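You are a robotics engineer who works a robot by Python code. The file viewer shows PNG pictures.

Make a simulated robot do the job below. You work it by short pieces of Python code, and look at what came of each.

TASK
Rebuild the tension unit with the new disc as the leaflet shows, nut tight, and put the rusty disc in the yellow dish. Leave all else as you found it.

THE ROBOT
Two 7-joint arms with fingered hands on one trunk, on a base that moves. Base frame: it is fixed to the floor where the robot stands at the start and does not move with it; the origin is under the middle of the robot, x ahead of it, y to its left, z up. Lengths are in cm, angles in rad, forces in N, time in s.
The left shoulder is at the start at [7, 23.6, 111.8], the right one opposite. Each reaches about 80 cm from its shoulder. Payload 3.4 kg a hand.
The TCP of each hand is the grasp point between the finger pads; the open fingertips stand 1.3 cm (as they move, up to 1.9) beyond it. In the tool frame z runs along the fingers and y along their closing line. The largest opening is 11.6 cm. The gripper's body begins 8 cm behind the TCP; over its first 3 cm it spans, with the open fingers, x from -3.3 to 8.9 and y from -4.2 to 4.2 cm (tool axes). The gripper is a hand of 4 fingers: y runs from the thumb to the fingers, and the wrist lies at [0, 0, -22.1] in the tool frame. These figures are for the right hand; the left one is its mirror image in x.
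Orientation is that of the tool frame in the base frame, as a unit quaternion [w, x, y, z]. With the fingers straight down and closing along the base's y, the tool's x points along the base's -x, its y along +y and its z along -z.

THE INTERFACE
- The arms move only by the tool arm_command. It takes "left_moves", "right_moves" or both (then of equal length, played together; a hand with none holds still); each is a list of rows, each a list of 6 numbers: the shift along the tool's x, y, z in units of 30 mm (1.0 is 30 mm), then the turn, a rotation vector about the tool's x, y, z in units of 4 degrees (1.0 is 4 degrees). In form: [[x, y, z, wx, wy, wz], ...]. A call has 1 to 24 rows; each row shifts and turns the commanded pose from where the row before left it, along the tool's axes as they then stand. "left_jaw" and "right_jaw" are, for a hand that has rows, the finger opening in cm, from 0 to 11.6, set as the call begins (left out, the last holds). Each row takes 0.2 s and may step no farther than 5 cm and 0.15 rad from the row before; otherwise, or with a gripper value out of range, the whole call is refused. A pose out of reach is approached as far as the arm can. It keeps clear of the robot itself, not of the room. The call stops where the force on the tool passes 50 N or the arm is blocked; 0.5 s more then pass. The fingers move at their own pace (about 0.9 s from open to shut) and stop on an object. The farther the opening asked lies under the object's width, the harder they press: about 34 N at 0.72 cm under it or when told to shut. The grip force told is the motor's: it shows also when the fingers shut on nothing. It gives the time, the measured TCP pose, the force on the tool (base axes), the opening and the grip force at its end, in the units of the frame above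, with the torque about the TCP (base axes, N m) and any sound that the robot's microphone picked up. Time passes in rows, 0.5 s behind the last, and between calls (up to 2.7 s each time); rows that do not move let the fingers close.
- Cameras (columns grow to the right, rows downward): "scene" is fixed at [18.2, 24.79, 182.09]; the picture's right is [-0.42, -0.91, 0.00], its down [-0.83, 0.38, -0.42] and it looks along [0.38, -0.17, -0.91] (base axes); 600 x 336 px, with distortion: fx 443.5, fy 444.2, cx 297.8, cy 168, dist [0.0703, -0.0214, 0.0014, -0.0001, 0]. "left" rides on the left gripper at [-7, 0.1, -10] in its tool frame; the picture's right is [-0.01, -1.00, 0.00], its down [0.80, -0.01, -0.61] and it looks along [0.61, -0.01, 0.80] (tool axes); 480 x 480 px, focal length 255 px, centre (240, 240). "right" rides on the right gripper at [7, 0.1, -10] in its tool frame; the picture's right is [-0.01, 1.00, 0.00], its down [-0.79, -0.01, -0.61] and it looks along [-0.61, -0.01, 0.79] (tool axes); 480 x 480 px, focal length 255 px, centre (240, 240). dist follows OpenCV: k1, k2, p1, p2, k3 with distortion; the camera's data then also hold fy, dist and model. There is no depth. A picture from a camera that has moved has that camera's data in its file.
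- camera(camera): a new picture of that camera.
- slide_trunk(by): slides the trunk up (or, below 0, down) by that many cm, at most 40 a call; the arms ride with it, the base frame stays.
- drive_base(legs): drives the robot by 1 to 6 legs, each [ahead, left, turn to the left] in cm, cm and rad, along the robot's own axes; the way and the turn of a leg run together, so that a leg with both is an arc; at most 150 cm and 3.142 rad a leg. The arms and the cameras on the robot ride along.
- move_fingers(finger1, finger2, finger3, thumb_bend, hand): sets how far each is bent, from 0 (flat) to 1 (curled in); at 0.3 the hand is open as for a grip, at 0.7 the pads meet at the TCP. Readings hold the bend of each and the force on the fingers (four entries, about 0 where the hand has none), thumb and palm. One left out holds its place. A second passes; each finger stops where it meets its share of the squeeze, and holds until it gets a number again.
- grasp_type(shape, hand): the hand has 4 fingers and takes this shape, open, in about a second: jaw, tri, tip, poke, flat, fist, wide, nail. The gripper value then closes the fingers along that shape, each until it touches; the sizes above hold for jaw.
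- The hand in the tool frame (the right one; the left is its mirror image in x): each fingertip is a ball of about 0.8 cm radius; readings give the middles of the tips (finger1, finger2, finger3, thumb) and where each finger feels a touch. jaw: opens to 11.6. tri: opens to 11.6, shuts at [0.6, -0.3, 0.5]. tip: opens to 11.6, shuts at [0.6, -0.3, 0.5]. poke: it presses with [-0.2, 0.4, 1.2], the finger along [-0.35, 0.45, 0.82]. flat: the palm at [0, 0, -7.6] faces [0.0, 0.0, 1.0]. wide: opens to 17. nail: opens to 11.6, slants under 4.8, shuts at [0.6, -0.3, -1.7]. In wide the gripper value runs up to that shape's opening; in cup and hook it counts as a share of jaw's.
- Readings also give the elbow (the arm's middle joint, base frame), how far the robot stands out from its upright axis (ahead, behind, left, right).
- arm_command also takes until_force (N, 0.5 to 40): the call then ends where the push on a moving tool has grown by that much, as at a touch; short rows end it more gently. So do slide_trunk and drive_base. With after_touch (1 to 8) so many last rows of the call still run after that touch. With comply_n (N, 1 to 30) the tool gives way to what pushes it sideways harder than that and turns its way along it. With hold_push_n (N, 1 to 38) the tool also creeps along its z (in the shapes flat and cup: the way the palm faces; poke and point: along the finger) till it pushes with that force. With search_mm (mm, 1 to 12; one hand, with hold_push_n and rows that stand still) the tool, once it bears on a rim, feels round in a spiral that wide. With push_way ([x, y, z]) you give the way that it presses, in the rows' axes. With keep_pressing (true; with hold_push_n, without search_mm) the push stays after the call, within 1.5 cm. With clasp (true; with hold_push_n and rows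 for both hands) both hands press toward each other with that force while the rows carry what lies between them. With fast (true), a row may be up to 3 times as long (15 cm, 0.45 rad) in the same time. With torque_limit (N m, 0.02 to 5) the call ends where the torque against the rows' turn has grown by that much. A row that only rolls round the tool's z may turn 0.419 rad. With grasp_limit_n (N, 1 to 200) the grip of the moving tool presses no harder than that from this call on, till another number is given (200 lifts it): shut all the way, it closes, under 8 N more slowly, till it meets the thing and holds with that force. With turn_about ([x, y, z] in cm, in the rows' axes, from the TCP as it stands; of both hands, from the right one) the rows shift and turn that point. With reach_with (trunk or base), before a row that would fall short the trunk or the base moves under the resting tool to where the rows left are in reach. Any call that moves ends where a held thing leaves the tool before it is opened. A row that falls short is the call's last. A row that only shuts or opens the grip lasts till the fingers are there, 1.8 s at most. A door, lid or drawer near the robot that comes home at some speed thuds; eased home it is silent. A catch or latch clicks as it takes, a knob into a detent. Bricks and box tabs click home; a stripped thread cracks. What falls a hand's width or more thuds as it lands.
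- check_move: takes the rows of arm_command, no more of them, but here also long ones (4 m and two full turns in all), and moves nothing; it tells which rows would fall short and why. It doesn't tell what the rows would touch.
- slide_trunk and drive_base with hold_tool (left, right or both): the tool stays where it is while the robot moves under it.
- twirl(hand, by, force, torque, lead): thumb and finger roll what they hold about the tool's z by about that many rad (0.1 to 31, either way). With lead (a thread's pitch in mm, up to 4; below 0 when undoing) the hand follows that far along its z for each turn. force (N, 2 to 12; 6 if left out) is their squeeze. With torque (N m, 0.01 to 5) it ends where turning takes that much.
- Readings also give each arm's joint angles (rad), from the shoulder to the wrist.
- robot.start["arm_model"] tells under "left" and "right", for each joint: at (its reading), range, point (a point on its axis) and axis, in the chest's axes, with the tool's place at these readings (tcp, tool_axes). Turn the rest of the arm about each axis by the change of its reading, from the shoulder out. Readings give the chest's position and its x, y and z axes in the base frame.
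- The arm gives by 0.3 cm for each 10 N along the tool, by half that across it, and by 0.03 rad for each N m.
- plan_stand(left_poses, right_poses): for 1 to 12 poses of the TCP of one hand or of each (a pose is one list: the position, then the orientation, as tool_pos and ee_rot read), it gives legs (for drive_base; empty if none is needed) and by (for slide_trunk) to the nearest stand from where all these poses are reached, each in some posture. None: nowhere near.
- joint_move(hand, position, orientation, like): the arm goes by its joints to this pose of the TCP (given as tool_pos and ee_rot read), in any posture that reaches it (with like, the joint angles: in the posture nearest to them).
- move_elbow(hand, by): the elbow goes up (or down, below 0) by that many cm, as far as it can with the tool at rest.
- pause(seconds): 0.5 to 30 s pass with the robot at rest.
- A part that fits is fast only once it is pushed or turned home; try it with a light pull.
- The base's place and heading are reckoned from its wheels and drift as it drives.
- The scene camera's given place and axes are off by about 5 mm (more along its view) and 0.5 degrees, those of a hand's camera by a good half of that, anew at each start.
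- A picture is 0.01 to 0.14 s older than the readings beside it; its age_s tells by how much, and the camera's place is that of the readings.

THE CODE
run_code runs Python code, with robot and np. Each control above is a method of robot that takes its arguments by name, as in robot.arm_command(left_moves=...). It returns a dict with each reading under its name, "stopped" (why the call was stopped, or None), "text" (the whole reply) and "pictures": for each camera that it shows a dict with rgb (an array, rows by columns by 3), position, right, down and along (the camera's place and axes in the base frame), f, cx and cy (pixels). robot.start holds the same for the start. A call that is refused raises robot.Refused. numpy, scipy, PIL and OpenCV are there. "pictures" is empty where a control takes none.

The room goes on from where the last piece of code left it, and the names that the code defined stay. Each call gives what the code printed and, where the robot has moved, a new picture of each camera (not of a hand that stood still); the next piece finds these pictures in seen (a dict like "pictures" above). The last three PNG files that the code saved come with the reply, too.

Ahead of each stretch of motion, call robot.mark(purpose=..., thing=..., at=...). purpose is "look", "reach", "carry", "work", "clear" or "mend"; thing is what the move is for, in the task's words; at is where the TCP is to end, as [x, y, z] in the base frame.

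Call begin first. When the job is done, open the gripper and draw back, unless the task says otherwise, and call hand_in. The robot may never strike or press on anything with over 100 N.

Request:
begin()

```text
The code runs in /workdir/runs/start0.
clock: 0.0
left_tool_pos: [48.13, -3.1, 97.5]
left_ee_rot: [-0.001, 0.0, 1.0, 0.001]
left_wrist_force: [-0.3, 0.2, 0.4]
left_wrist_torque: [0.02, 0.03, -0.01]
left_grip_width: 11.61
left_grip_force: 0.1
left_shape: jaw
left_bend: [0.3, 0.3, 0.3, 0.3]
left_finger forces: [0.0, 0.1, 0.1, 0.0, 0.0, 0.0]
left_fingertips: [[-1.93, 6.57, 0.48], [1.91, 6.66, 0.51], [1.91, -6.6, 0.46], [-1.9, -6.56, 0.46]]
left_joint angles: [1.66, 0.112, -1.438, 1.299, -1.524, 1.731, -0.374]
left_elbow: [34.19, 23.81, 114.71]
right_tool_pos: [33.79, -33.98, 97.96]
right_ee_rot: [-0.001, -0.001, 1.0, 0.001]
right_wrist_force: [-0.2, -0.9, -1.0]
right_wrist_torque: [0.01, 0.02, 0.0]
right_grip_width: 11.61
right_grip_force: 0.1
right_shape: jaw
right_bend: [0.3, 0.3, 0.3, 0.3]
right_finger forces: [0.0, 0.0, 0.0, 0.0, 0.0, 0.0]
right_fingertips: [[1.94, 6.55, 0.49], [-1.91, 6.55, 0.52], [-1.95, -6.52, 0.48], [1.95, -6.59, 0.5]]
right_joint angles: [0.257, 1.958, -0.087, 2.274, -1.168, 1.466, 2.183]
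right_elbow: [7.4, -49.1, 122.42]
trunk travel left (down, up): [-62.5, 31.5]
robot x, y, heading: [0.1, -0.42, -0.001]
stands out: [57.8, 26.3, 30.1, 56.8]
chest position: [0.14, -0.15, 111.73]
chest axes: [[1.0, 0.0, -0.0024], [0.0, 1.0, 0.0015], [0.0024, -0.0015, 1.0]]
at 0 s; pictures: scene, right, left
```

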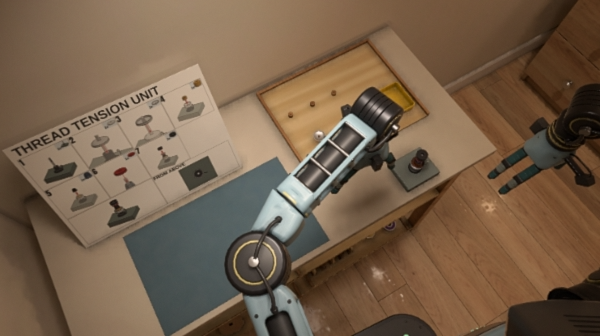

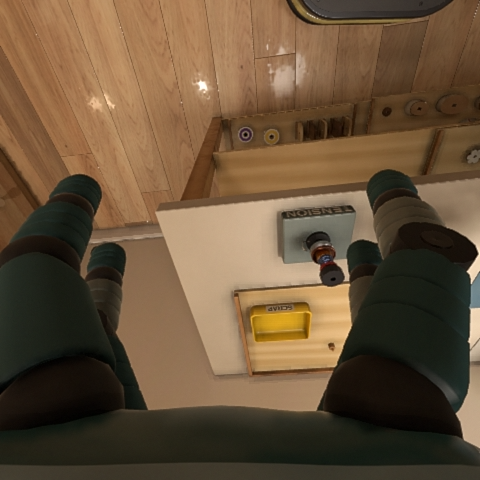

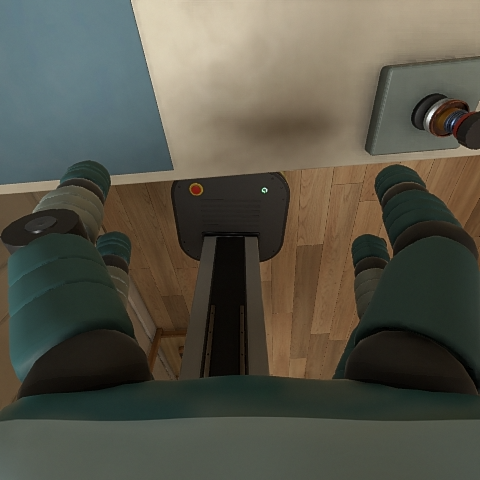

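```python
import numpy as np, cv2
from PIL import Image
print(robot.start.keys())
for k,v in robot.start['pictures'].items():
    print(k,{a:b for a,b in v.items() if a!='rgb'})
print(robot.start['arm_model'])
def crop(p,x0,y0,x1,y1,s,name):
    im=Image.fromarray(p['rgb'] if isinstance(p,dict) else p).crop((x0,y0,x1,y1))
    im=im.resize((int(im.width*s),int(im.height*s)),Image.LANCZOS); im.save(name)
P=robot.start['pictures']
crop(P['scene'],0,50,260,260,5,'a.png')
crop(P['scene'],240,20,480,210,5,'b.png')
crop(P['right'],220,180,400,390,5,'c.png')
```

```text
dict_keys(['stopped', 'text', 'clock', 'left_tool_pos', 'left_ee_rot', 'left_wrist_force', 'left_wrist_torque', 'left_grip_width', 'left_grip_force', 'left_shape', 'left_bend', 'left_finger forces', 'left_fingertips', 'left_joint angles', 'left_elbow', 'right_tool_pos', 'right_ee_rot', 'right_wrist_force', 'right_wrist_torque', 'right_grip_width', 'right_grip_force', 'right_shape', 'right_bend', 'right_finger forces', 'right_fingertips', 'right_joint angles', 'right_elbow', 'trunk travel left (down, up)', 'robot x, y, heading', 'stands out', 'chest position', 'chest axes', 'pictures', 'arm_model'])
scene {'position': array([ 18.2 ,  24.79, 182.09]), 'right': array([-0.4157, -0.9095,  0.    ]), 'down': array([-0.8268,  0.3779, -0.4168]), 'along': array([ 0.3791, -0.1732, -0.909 ]), 'f': 443.5, 'cx': 297.8, 'cy': 168.0, 'fy': 444.2, 'dist': array([ 0.0703, -0.0214,  0.0014, -0.0001,  0.    ]), 'model': 'radial', 'age_s': 0.079}
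right {'position': array([ 26.77, -33.8 , 108.06]), 'right': array([0.0078, 1.    , 0.0028]), 'down': array([ 0.7957, -0.0079,  0.6056]), 'along': array([ 0.6056, -0.0025, -0.7958]), 'f': 254.8, 'cx': 240.0, 'cy': 240.0, 'age_s': 0.098}
left {'position': array([ 55.05,  -3.21, 107.36]), 'right': array([ 0.0094, -1.    , -0.0012]), 'down': array([-0.7939, -0.0082,  0.6081]), 'along': array([-0.6081, -0.0047, -0.7939]), 'f': 254.8, 'cx': 240.0, 'cy': 240.0, 'age_s': 0.085}
{'left': {'at': [1.66033, 0.1117, -1.43763, 1.29922, -1.52385, 1.73137, -0.3735], 'range': [[-1.15192, 2.96706], [-0.40143, 2.56563], [-2.56563, 2.56563], [0.03491, 2.51327], [-2.86234, 2.86234], [-2.00713, 2.00713], [-3.00197, 3.00197]], 'point': [[6.74, 17.08, 0.0], [6.74, 23.77, -0.01], [14.86, 24.69, 0.74], [34.08, 24.0, 2.89], [40.23, 16.14, 4.62], [47.65, -2.82, 7.98], [47.67, -2.83, 2.48]], 'axis': [[0.0, -1.0, 0.0015], [-0.0917, 0.0014, 0.9958], [-0.9896, -0.1116, -0.091], [0.1057, -0.1334, -0.9854], [-0.3596, 0.9188, -0.163], [0.931, 0.3649, 0.0028], [-0.0038, 0.0019, 1.0]], 'slides': [False, False, False, False, False, False, False], 'tcp': [47.74, -2.86, -14.16], 'tool_axes': [[-1.0, -0.0001, -0.0038], [-0.0001, 1.0, -0.0019], [0.0038, -0.0019, -1.0]]}, 'right': {'at': [0.25587, 1.95739, -0.08796, 2.27381, -1.1678, 1.4659, 2.18376], 'range': [[-1.15192, 2.96706], [-0.40143, 2.56563], [-2.56563, 2.56563], [0.03491, 2.51327], [-2.86234, 2.86234], [-2.00713, 2.00713], [-3.00197, 3.00197]], 'point': [[6.74, -16.76, 0.05], [6.74, -23.45, 0.06], [5.95, -31.04, 3.06], [6.92, -48.86, 10.57], [16.43, -45.37, 10.7], [33.21, -33.54, 8.59], [33.23, -33.55, 3.09]], 'axis': [[0.0, -1.0, 0.0015], [-0.9669, -0.0004, -0.2553], [-0.0963, -0.9257, 0.3659], [-0.1506, 0.377, 0.9139], [0.8129, 0.5733, -0.1025], [-0.5766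, 0.817, -0.0029], [0.0035, -0.0011, -1.0]], 'slides': [False, False, False, False, False, False, False], 'tcp': [33.28, -33.57, -13.56], 'tool_axes': [[-1.0, -0.0016, -0.0035], [-0.0016, 1.0, -0.0011], [0.0035, -0.0011, -1.0]]}}
at 0 s; pictures: a.png, b.png, c.png
```

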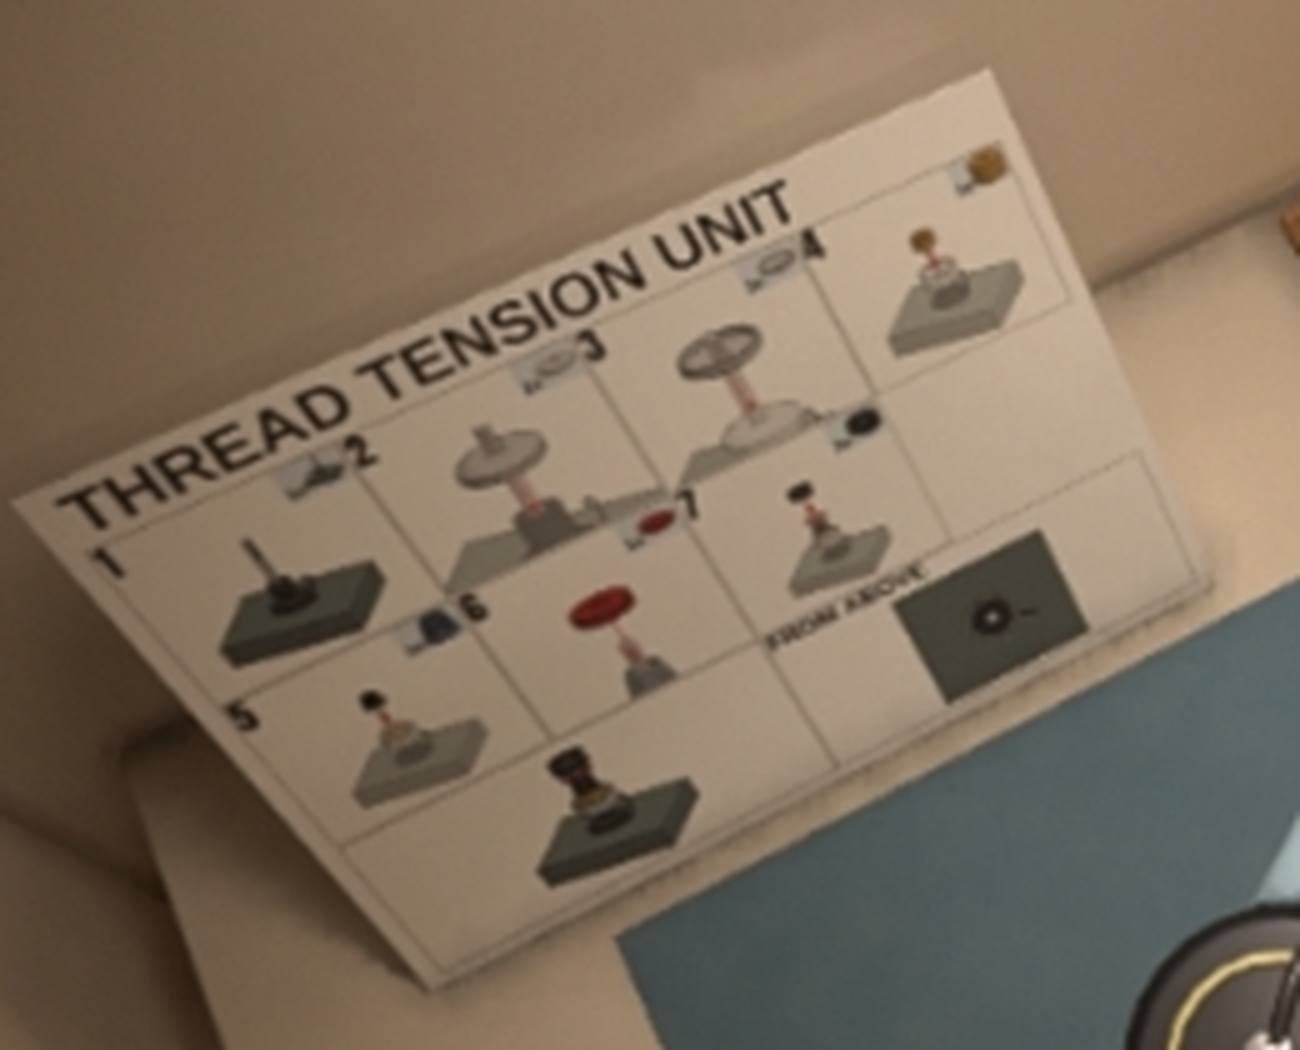

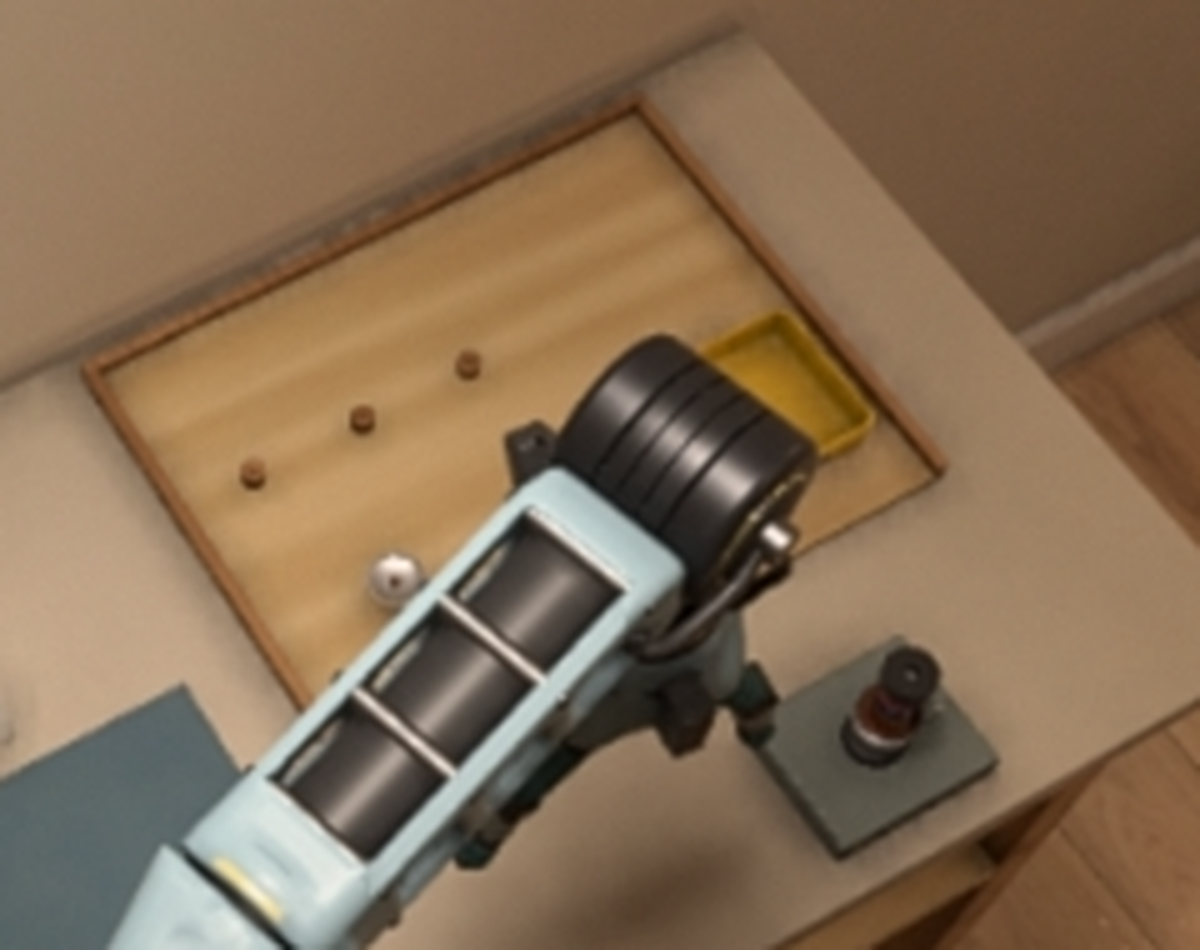

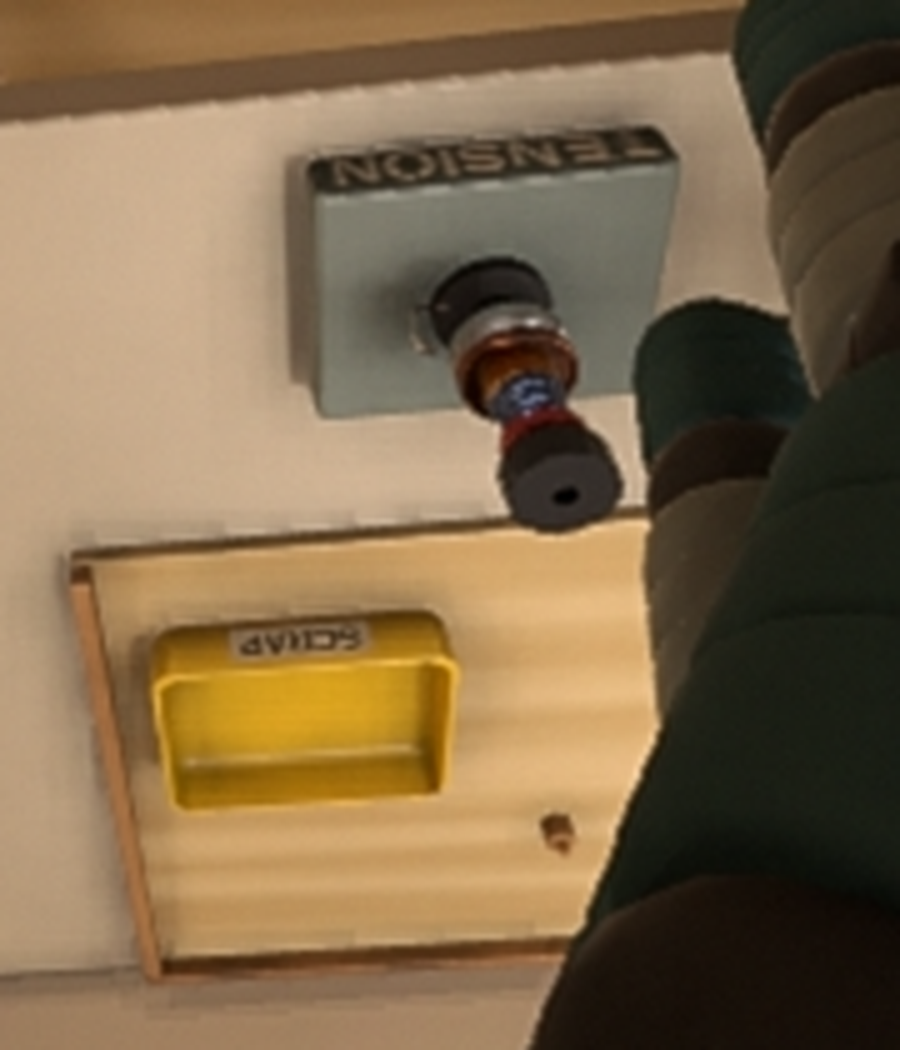

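```python
import time
def grab(cam,n=6):
    ps=[]
    for i in range(n):
        r=robot.camera(camera=cam)
        ps.append(r['pictures'][cam])
    p=dict(ps[-1]); p['rgb']=np.mean([q['rgb'].astype(float) for q in ps],0).round().astype(np.uint8)
    return p
t=time.time()
S0=grab('scene',10); L0=grab('left',6); R0=grab('right',6)
print(time.time()-t)
src=np.float32([[2.5,149.5],[198,63.5],[242.5,167.5],[85.5,248.5]])
dst=np.float32([[0,0],[1400,0],[1400,1000],[0,1000]])
H=cv2.getPerspectiveTransform(src,dst)
Image.fromarray(cv2.warpPerspective(S0['rgb'],H,(1400,1000),flags=cv2.INTER_CUBIC)).save('a.png')
crop(L0,350,40,480,180,8,'b.png')
crop(R0,290,215,360,300,12,'c.png')
```

```text
10.480401039123535
at 0 s; pictures: a.png, b.png, c.png
```

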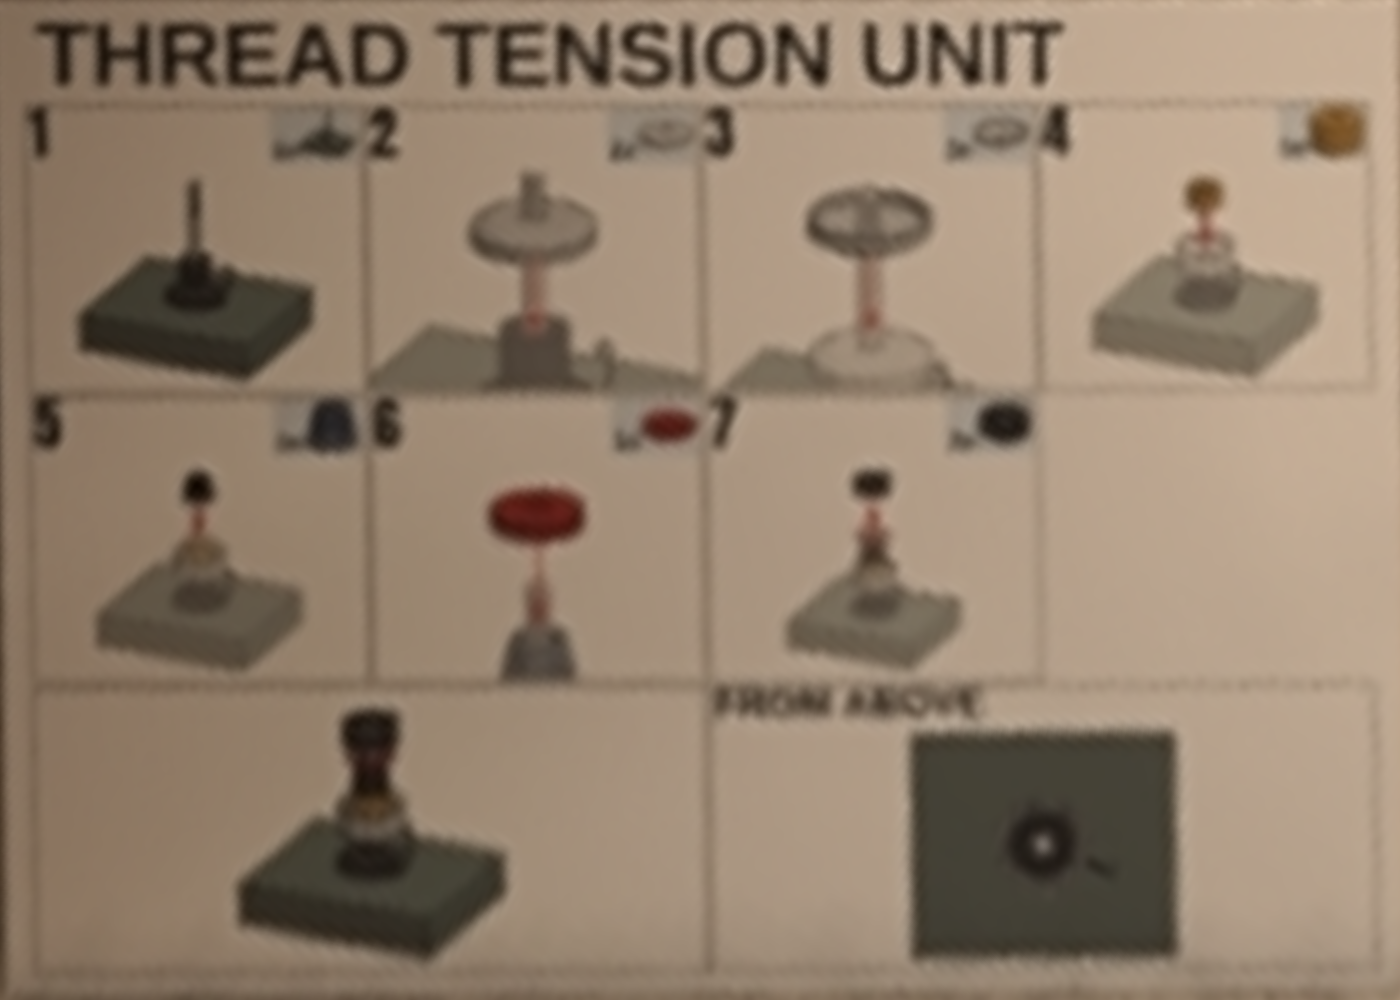

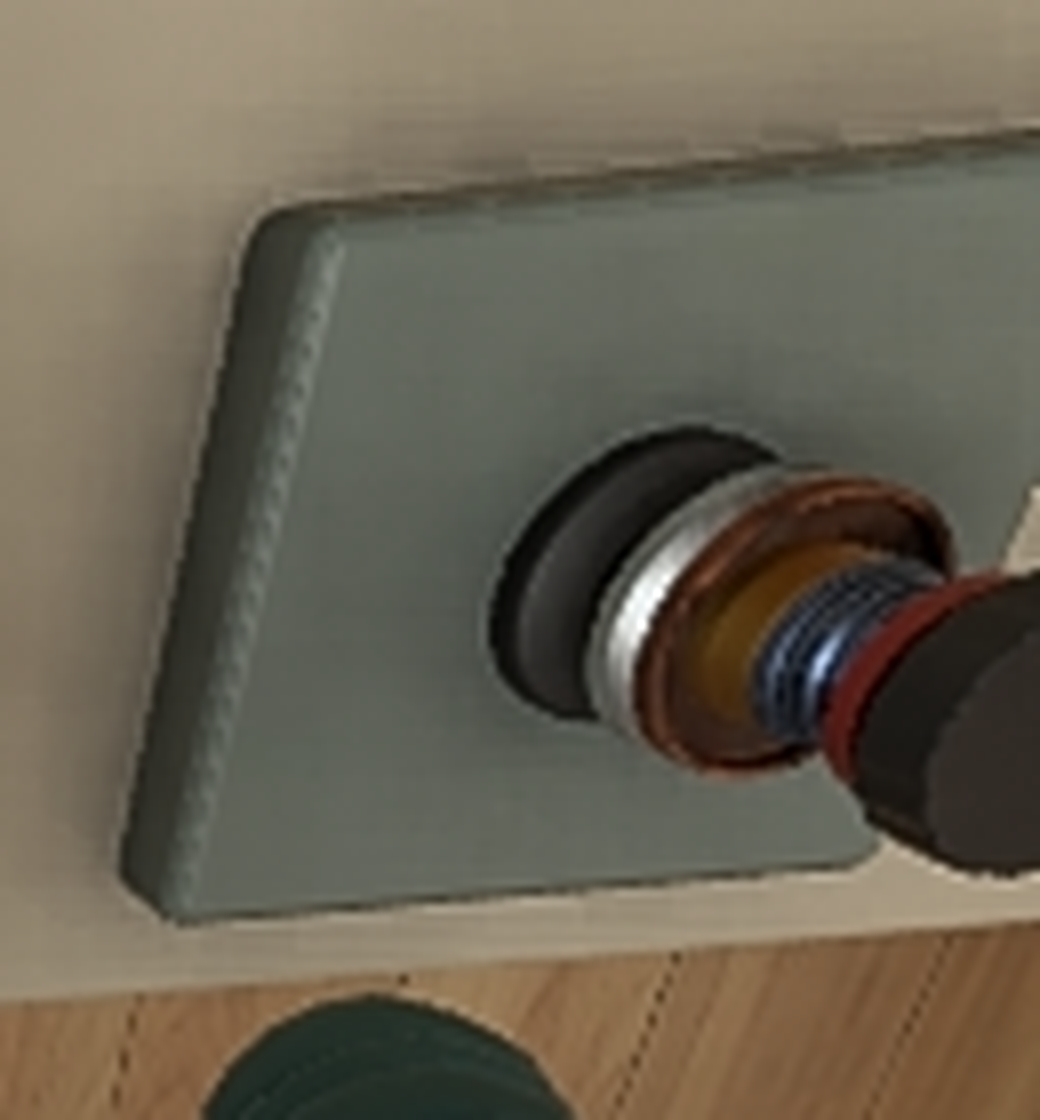

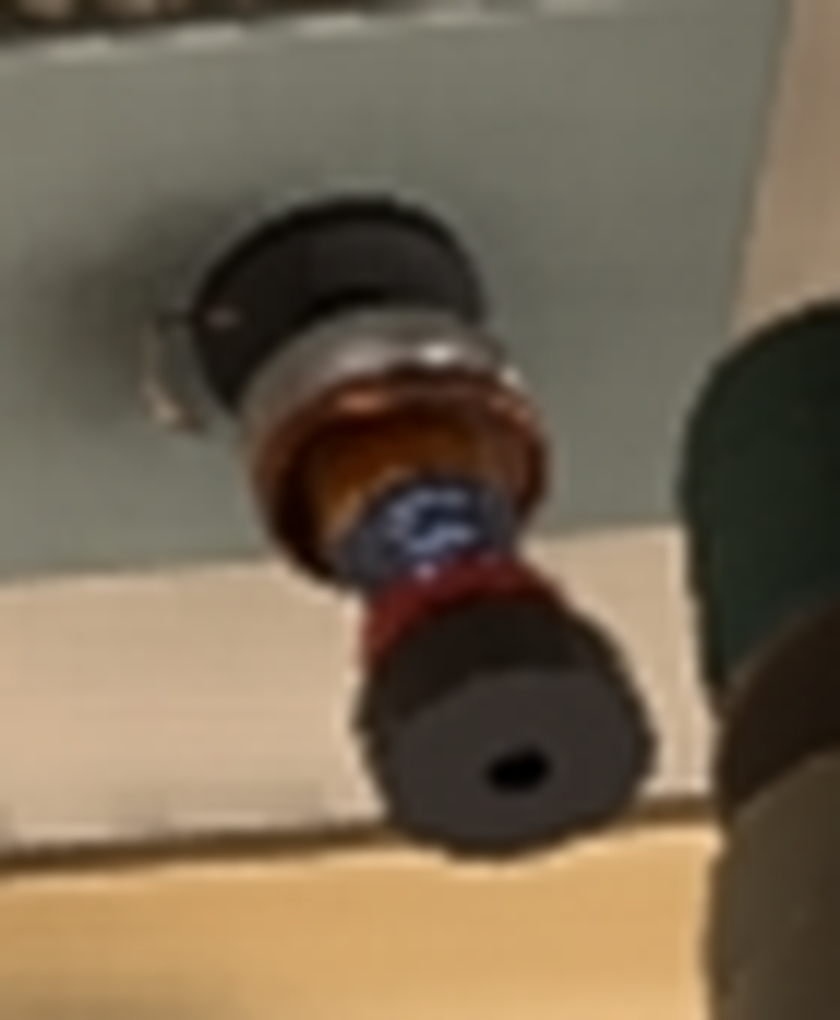

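```python
from scipy.spatial.transform import Rotation as Rot
def ray(p,u,v):
    if 'dist' in p:
        K=np.array([[p['f'],0,p['cx']],[0,p['fy'],p['cy']],[0,0,1]])
        x,y=cv2.undistortPoints(np.array([[[u,v]]],float),K,np.array(p['dist']))[0,0]
    else: x,y=(u-p['cx'])/p['f'],(v-p['cy'])/p['f']
    d=np.array(p['along'])+x*np.array(p['right'])+y*np.array(p['down'])
    return np.array(p['position'],float),d/np.linalg.norm(d)
def proj(p,X):
    X=np.atleast_2d(X)-np.array(p['position'])
    c=np.stack([X@p['right'],X@p['down'],X@p['along']],1)
    x=c[:,0]/c[:,2];y=c[:,1]/c[:,2]
    if 'dist' in p:
        k1,k2,p1,p2,k3=p['dist'];r2=x*x+y*y;f=1+k1*r2+k2*r2*r2
        x,y=x*f+2*p1*x*y+p2*(r2+2*x*x),y*f+p1*(r2+2*y*y)+2*p2*x*y
    return np.stack([p['cx']+p['f']*x,p['cy']+p.get('fy',p['f'])*y],1)
def onz(p,u,v,z):
    o,d=ray(p,u,v); return o+d*(z-o[2])/d[2]
def tri(*obs):
    A=np.zeros((3,3));b=np.zeros(3);rs=[ray(*o) for o in obs]
    for o,d in rs:
        M=np.eye(3)-np.outer(d,d);A+=M;b+=M@o
    X=np.linalg.solve(A,b)
    return X.round(2),[round(float(np.linalg.norm(np.cross(X-o,d))),2) for o,d in rs]
print('nut top',tri((S0,240+912/5,20+676/5),(R0,290+518/12,215+769/12)))
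print('plate near-left top',tri((S0,240+838/5,20+850/5),(R0,220+678/5,180+160/5),(L0,350+178/8,40+918/8)))
print('plate near-right top',tri((S0,240+997/5,20+757/5),(R0,220+315/5,180+195/5)))
print('plate far-right top',tri((S0,240+900/5,20+636/5),(R0,220+320/5,180+417/5),))
print('table near-right',tri((S0,497,150),(R0,156.5,210)))
print('table far-right',tri((S0,388,25.5),(R0,214,375)))
print('tray far-right',tri((S0,240+640/5,20+98/5),(R0,220+150/5,180+978/5)))
print('tray near-right',tri((S0,240+945/5,20+468/5),(R0,220+75/5,180+570/5)))
print('peg',tri((S0,240+469/5,20+366/5),(R0,220+557/5,180+832/5)))
print('mat corner',tri((S0,329,240),(L0,174,169)))
print('dish fr',tri((S0,240+783/5,20+313/5),(R0,220+175/5,180+808/5)))
print('dish nr',tri((S0,240+873/5,20+418/5),(R0,220+153/5,180+685/5)))
crop(S0,290,110,350,160,16,'a.png')
crop(S0,385,135,445,195,16,'b.png')
crop(R0,200,90,480,190,5,'c.png')
```

```text
nut top (array([ 49.19, -22.38,  86.1 ]), [0.36, 0.36])
plate near-left top (array([ 44.94, -18.08,  77.94]), [0.47, 0.1, 0.48])
plate near-right top (array([ 45.93, -27.77,  77.84]), [0.19, 0.19])
plate far-right top (array([ 53.91, -26.84,  78.19]), [0.28, 0.28])
table near-right (array([ 45.48, -45.84,  75.89]), [0.19, 0.19])
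table far-right (array([ 94.52, -40.65,  76.38]), [0.44, 0.44])
tray far-right (array([ 91.  , -31.5 ,  78.25]), [0.37, 0.37])
tray near-right (array([ 61.95, -34.73,  77.5 ]), [0.23, 0.23])
peg (array([ 78.67, -14.05,  77.87]), [0.33, 0.33])
mat corner (array([41.94,  5.46, 74.89]), [0.02, 0.02])
dish fr (array([ 73.45, -30.82,  79.71]), [0.4, 0.4])
dish nr (array([ 65.49, -31.84,  79.66]), [0.41, 0.41])
at 0 s; pictures: a.png, b.png, c.png
```

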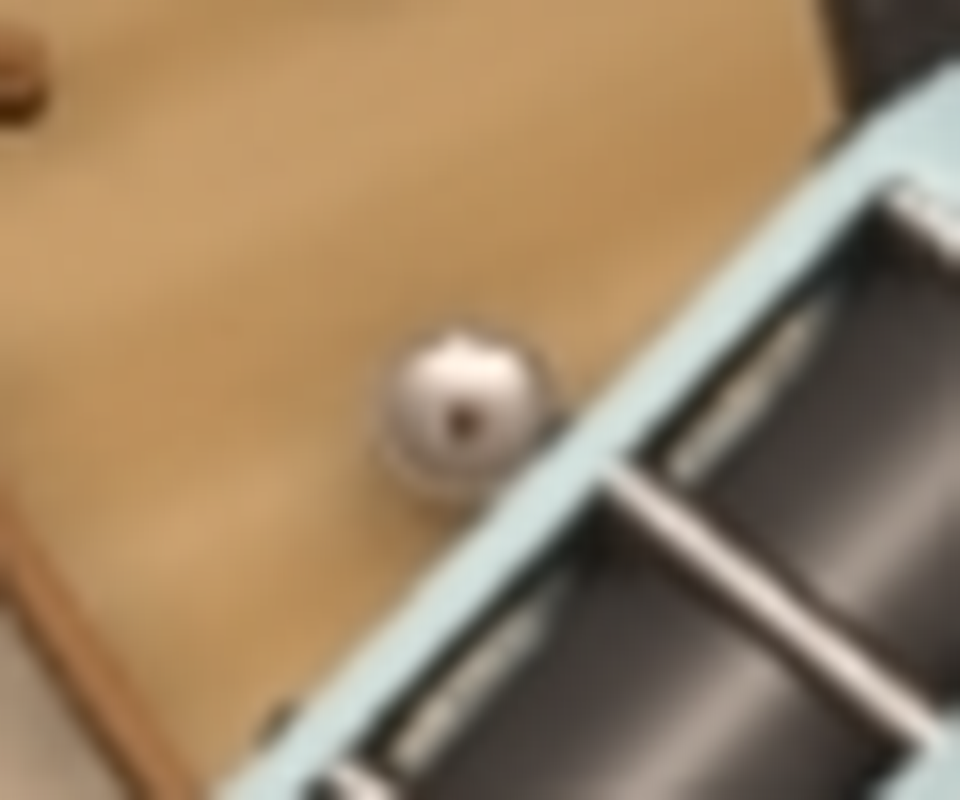

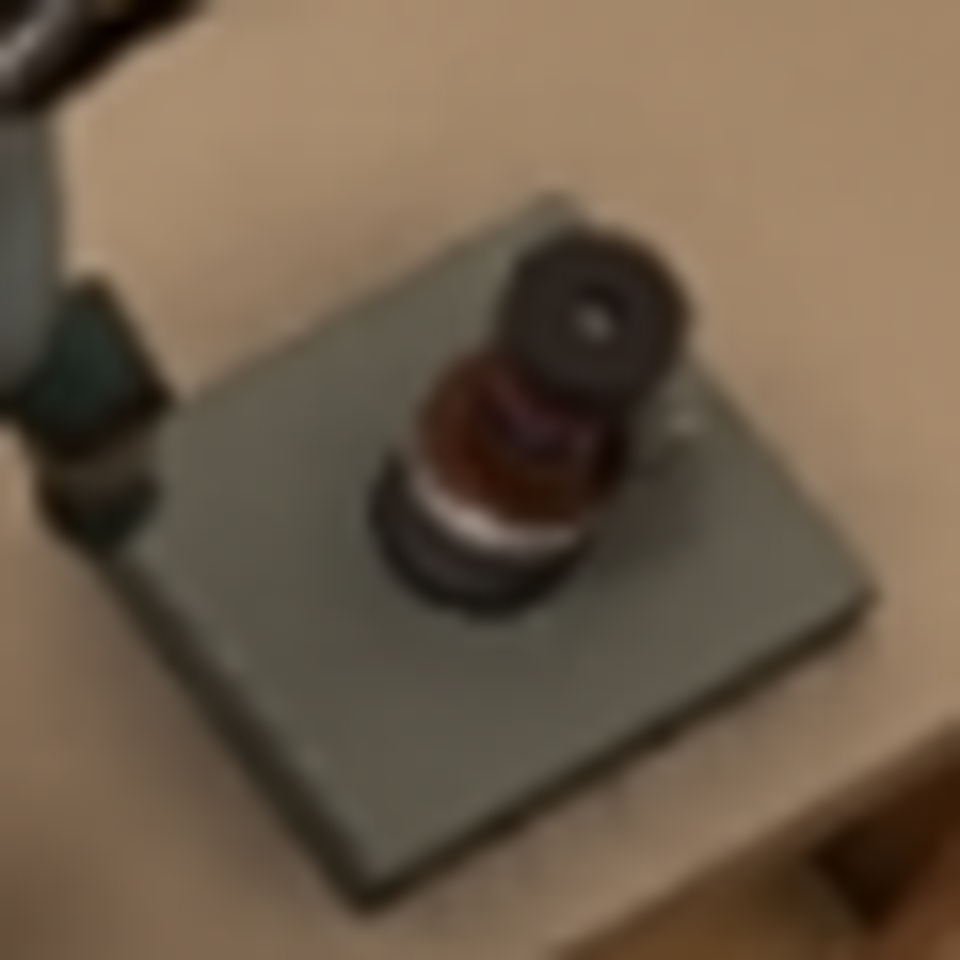

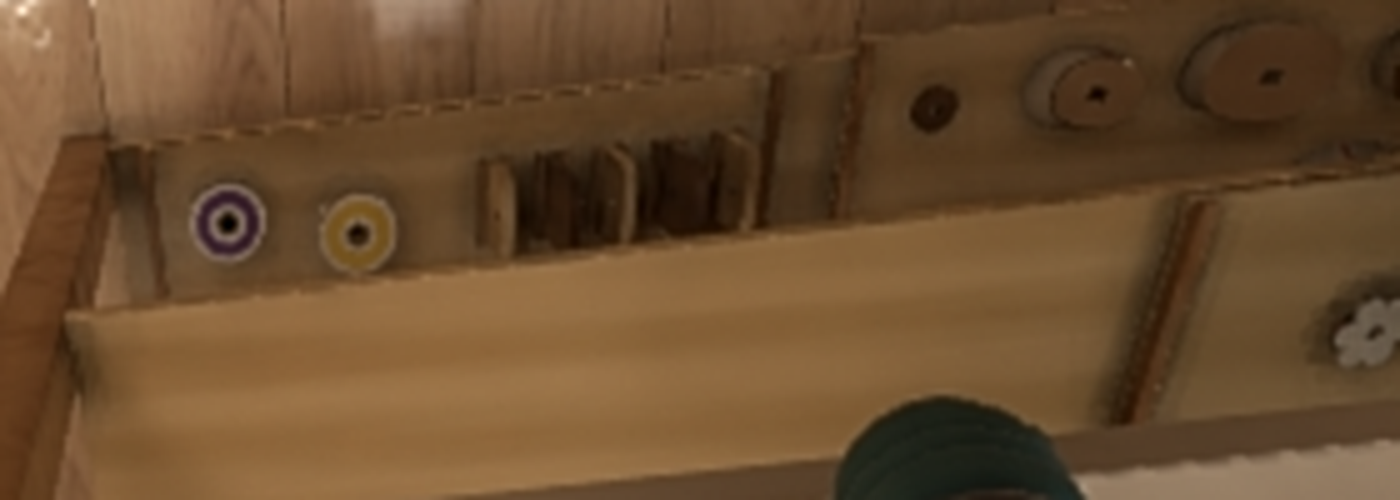

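```python
print('leaflet BL',onz(S0,85.5,248.5,75.6),'BR',onz(S0,242.5,167.5,75.6))
for z in (100,104,108): print(z,'TL',onz(S0,2.5,149.5,z),'TR',onz(S0,198,63.5,z))
print('LED',tri((S0,404,331),(L0,264,190)))
for z in (15,20,25,30): print('base front',z,onz(R0,370,24,z),onz(S0,400,314,z))
print('spool purple',tri((S0,390,228),(R0,200+228/5,90+222/5)))
print('leg foot',tri((S0,409,231),(R0,200+90/5,90+140/5)))
print('table near edge',onz(L0,0,195,75.5),onz(L0,400,161,75.5),onz(R0,156.5,210,75.5),onz(R0,470,176,75.5))
print('new disc',onz(S0,290+460/16,110+410/16,77.5))
for u,v in((253,473),(362,419),(469,366)): print('peg',onz(S0,240+u/5,20+v/5,77.2))
print('tray far-left',onz(S0,240+85/5,20+370/5,77.5))
print('mat',onz(S0,277,157,75.6),onz(S0,123,238,75.6),onz(S0,329,240,75.6))
crop(S0,280,180,480,336,6,'a.png')
crop(L0,130,140,330,400,4,'b.png')
```

```text
leaflet BL [64.5287349  59.67596907 75.6       ] BR [68.8149972  17.71572037 75.6       ]
100 TL [ 81.06009702  61.74518672 100.        ] TR [ 85.50955017  18.89734761 100.        ]
104 TL [ 77.99711263  59.94447108 104.        ] TR [ 82.22975725  19.18447892 104.        ]
108 TL [ 74.93412825  58.14375544 108.        ] TR [ 78.94996433  19.47161023 108.        ]
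LED (array([ 15.55, -11.8 ,  27.5 ]), [0.08, 0.08])
base front 15 [22.1478469   2.80490151 15.        ] [ 20.73887939 -16.44186606  15.        ]
base front 20 [22.39618953  0.83816492 20.        ] [ 20.66290599 -15.20804399  20.        ]
base front 25 [22.64453217 -1.12857168 25.        ] [ 20.58693258 -13.97422191  25.        ]
base front 30 [22.8928748  -3.09530827 30.        ] [ 20.51095917 -12.74039984  30.        ]
spool purple (array([ 51.99, -31.42,   8.4 ]), [1.05, 1.05])
leg foot (array([ 49.64, -42.62,  -5.72]), [0.58, 0.58])
table near edge [38.17636777 30.01256856 75.5       ] [ 43.51230492 -23.62818597  75.5       ] [ 45.87636429 -46.15142082  75.5       ] [40.98650983 -2.7289693  75.5       ]
new disc [68.16251934 -4.21813713 77.5       ]
peg [77.45015923 -0.10411296 77.2       ]
peg [78.11009976 -7.05178181 77.2       ]
peg [ 78.76609709 -14.02106788  77.2       ]
tray far-left [87.29984681  5.78861378 77.5       ]
mat [67.85802866  8.21127955 75.6       ] [63.30288623 50.99950903 75.6       ] [41.79118493  5.60045418 75.6       ]
at 0 s; pictures: a.png, b.png
```

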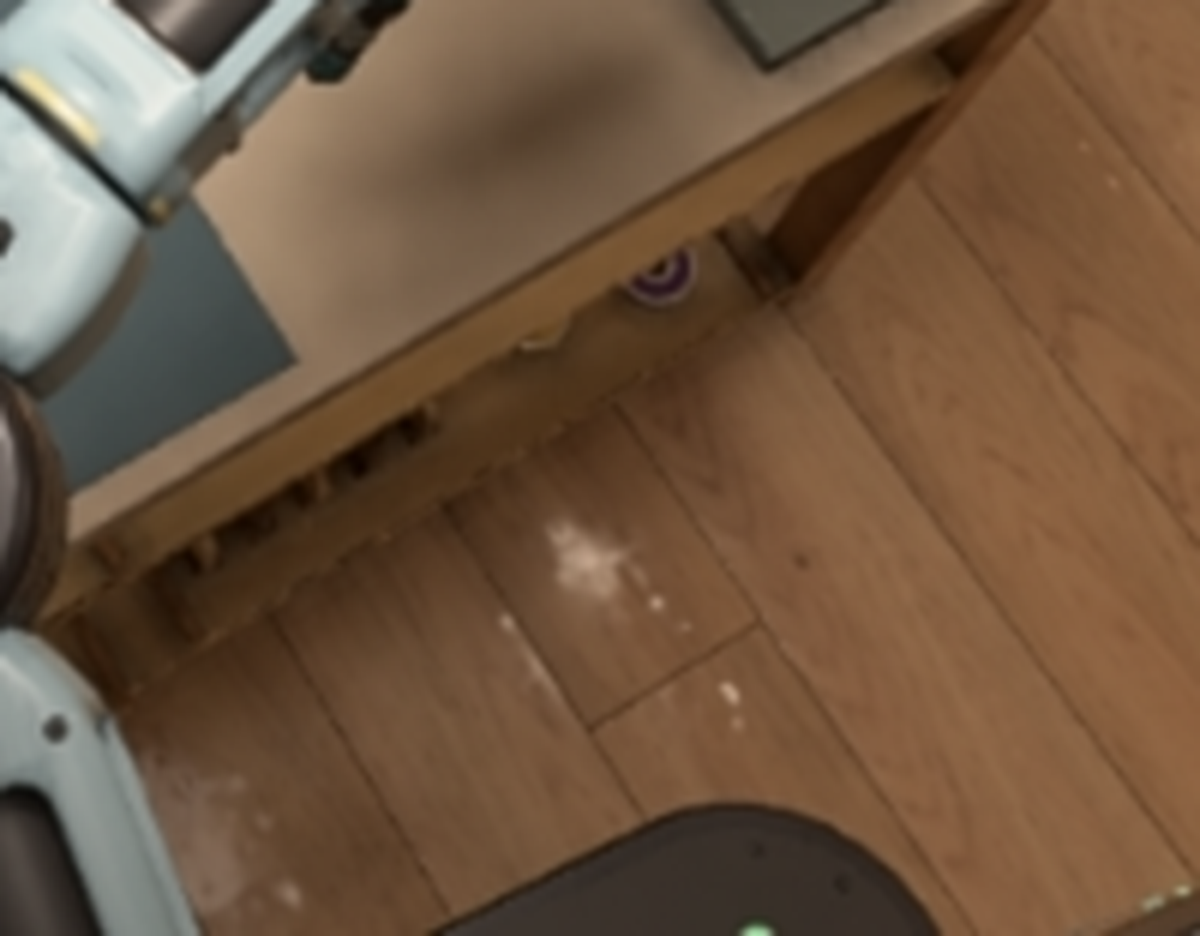

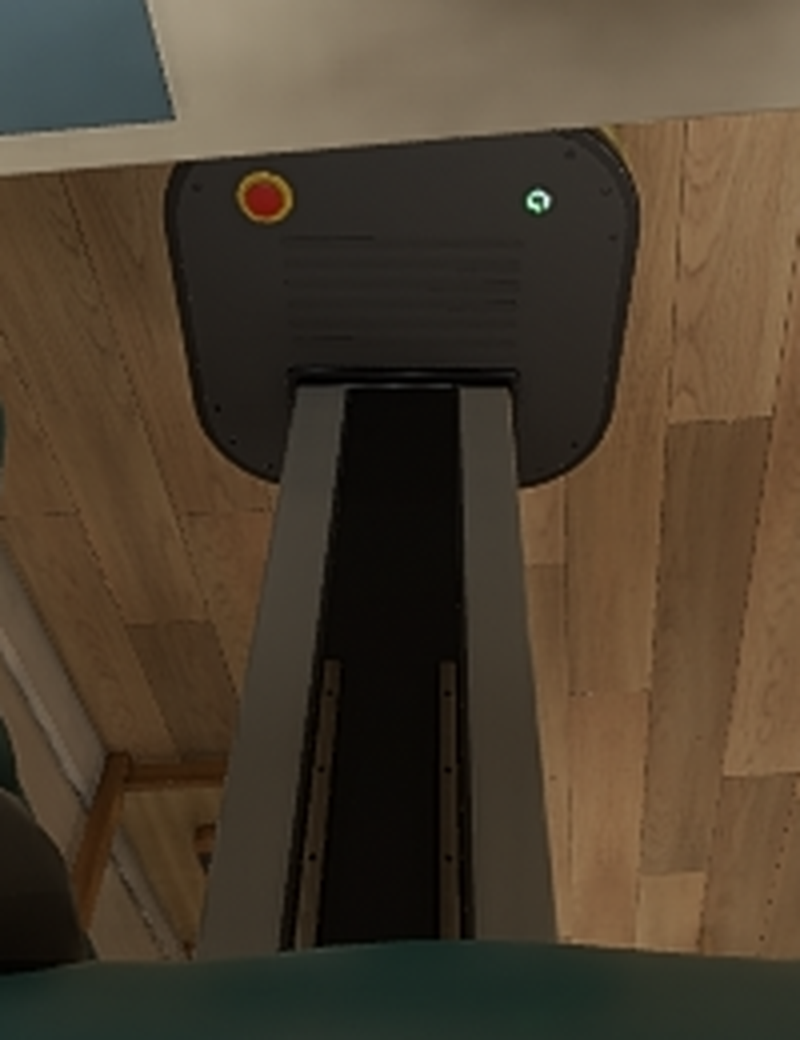

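```python
from scipy.spatial.transform import Slerp
from scipy.interpolate import CubicSpline, PchipInterpolator
ST=dict(robot.start)
def upd(r):
    for k,v in r.items():
        if k not in('pictures',): ST[k]=v
    return r
def q2R(q): return Rot.from_quat([q[1],q[2],q[3],q[0]])
def R2q(R):
    x,y,z,w=R.as_quat(); return [w,x,y,z]
def pose(h): return np.array(ST[h+'_tool_pos'],float),q2R(ST[h+'_ee_rot'])
DOWN=q2R([0,0,1,0])
def ori(yaw=0,pitch=0,roll=0):
    # pitch>0: fingers lean forward (+x) before the yaw
    return Rot.from_euler('z',yaw,degrees=True)*Rot.from_euler('x',roll,degrees=True)*Rot.from_euler('y',-pitch,degrees=True)*DOWN
def poses2rows(p0,R0_,ps,Rs):
    rows=[];p,R=p0,R0_
    for pn,Rn in zip(ps,Rs):
        rows.append([float(a) for a in list(R.inv().apply(pn-p)/3.0)+list(np.degrees((R.inv()*Rn).as_rotvec())/4.0)])
        p,R=pn,Rn
    return rows
def path(p0,R0_,wps,Rend=None,step=3.5,astep=0.12,n=None,rspan=(0,1)):
    pts=np.array([p0]+[np.array(w,float) for w in wps]); Rend=R0_ if Rend is None else Rend
    d=np.r_[0,np.cumsum(np.maximum(np.linalg.norm(np.diff(pts,axis=0),axis=1),1e-6))]
    f=PchipInterpolator(d/d[-1],pts,axis=0)
    sl=Slerp([0,1],Rot.concatenate([R0_,Rend]))
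    for m in ([n] if n else range(1,200)):
        t=np.arange(1,m+1)/m; s=0.5*t+0.5*(0.5-0.5*np.cos(np.pi*t))
        ps=f(s); Rs=sl(np.clip((s-rspan[0])/(rspan[1]-rspan[0]),0,1)); Rs=[Rs[i] for i in range(m)]
        rows=poses2rows(p0,R0_,ps,Rs); a=np.array(rows)
        if n or (np.linalg.norm(a[:,:3],axis=1).max()*3<=step and np.radians(np.linalg.norm(a[:,3:],axis=1).max()*4)<=astep): return rows
def show(r,h='right'):
    print('t',r.get('clock'),'stopped',r['stopped'],'pos',ST[h+'_tool_pos'],'q',ST[h+'_ee_rot'],'F',ST[h+'_wrist_force'],'T',ST[h+'_wrist_torque'],'w',ST[h+'_grip_width'],'gf',ST[h+'_grip_force'],'ff',ST[h+'_finger forces'])
print('left wall',onz(L0,130,313,0),onz(L0,155,338,0),onz(L0,170,355,0))
p,R=pose('left')
RL=ori(6,62)
rows=path(p,R,[[48,36,101]],RL,step=4.5,astep=0.14)
print(len(rows)); print(robot.check_move(left_moves=rows)['text'])
```

```text
left wall [-90.53474565  70.42454657   0.        ] [-120.79272289   59.28218362    0.        ] [-145.35206176   51.86958994    0.        ]
12
every row is in reach
left fingertips at the last pose, as now bent (base frame): [[48.6, 42.8, 102.3], [46.8, 42.6, 99.0], [48.2, 29.4, 99.0], [49.9, 29.6, 102.4]]
at 0 s; pictures: scene
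```

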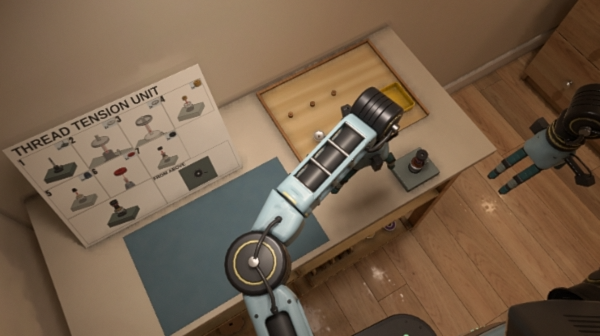

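```python
robot.mark(purpose='look',thing='leaflet',at=[48,36,101])
r=upd(robot.arm_command(left_moves=rows)); show(r,'left'); print(ST['left_elbow'],ST['chest position'])
L1=grab('left',4); S1=grab('scene',6)
crop(L1,60,0,420,300,4,'a.png')
crop(S1,250,30,450,200,6,'b.png')
```

```text
t 3.5 stopped None pos [48.11, 36.07, 100.99] q [0.513, -0.045, 0.857, 0.029] F [-0.8, 0.2, 0.3] T [0.01, -0.06, 0.01] w 11.61 gf 0.0 ff [0.1, 0.0, 0.0, 0.1, 0.1, 0.1]
[3.03, 50.67, 112.06] [0.24, 0.07, 111.66]
at 4 s; pictures: scene, left, a.png, b.png
```

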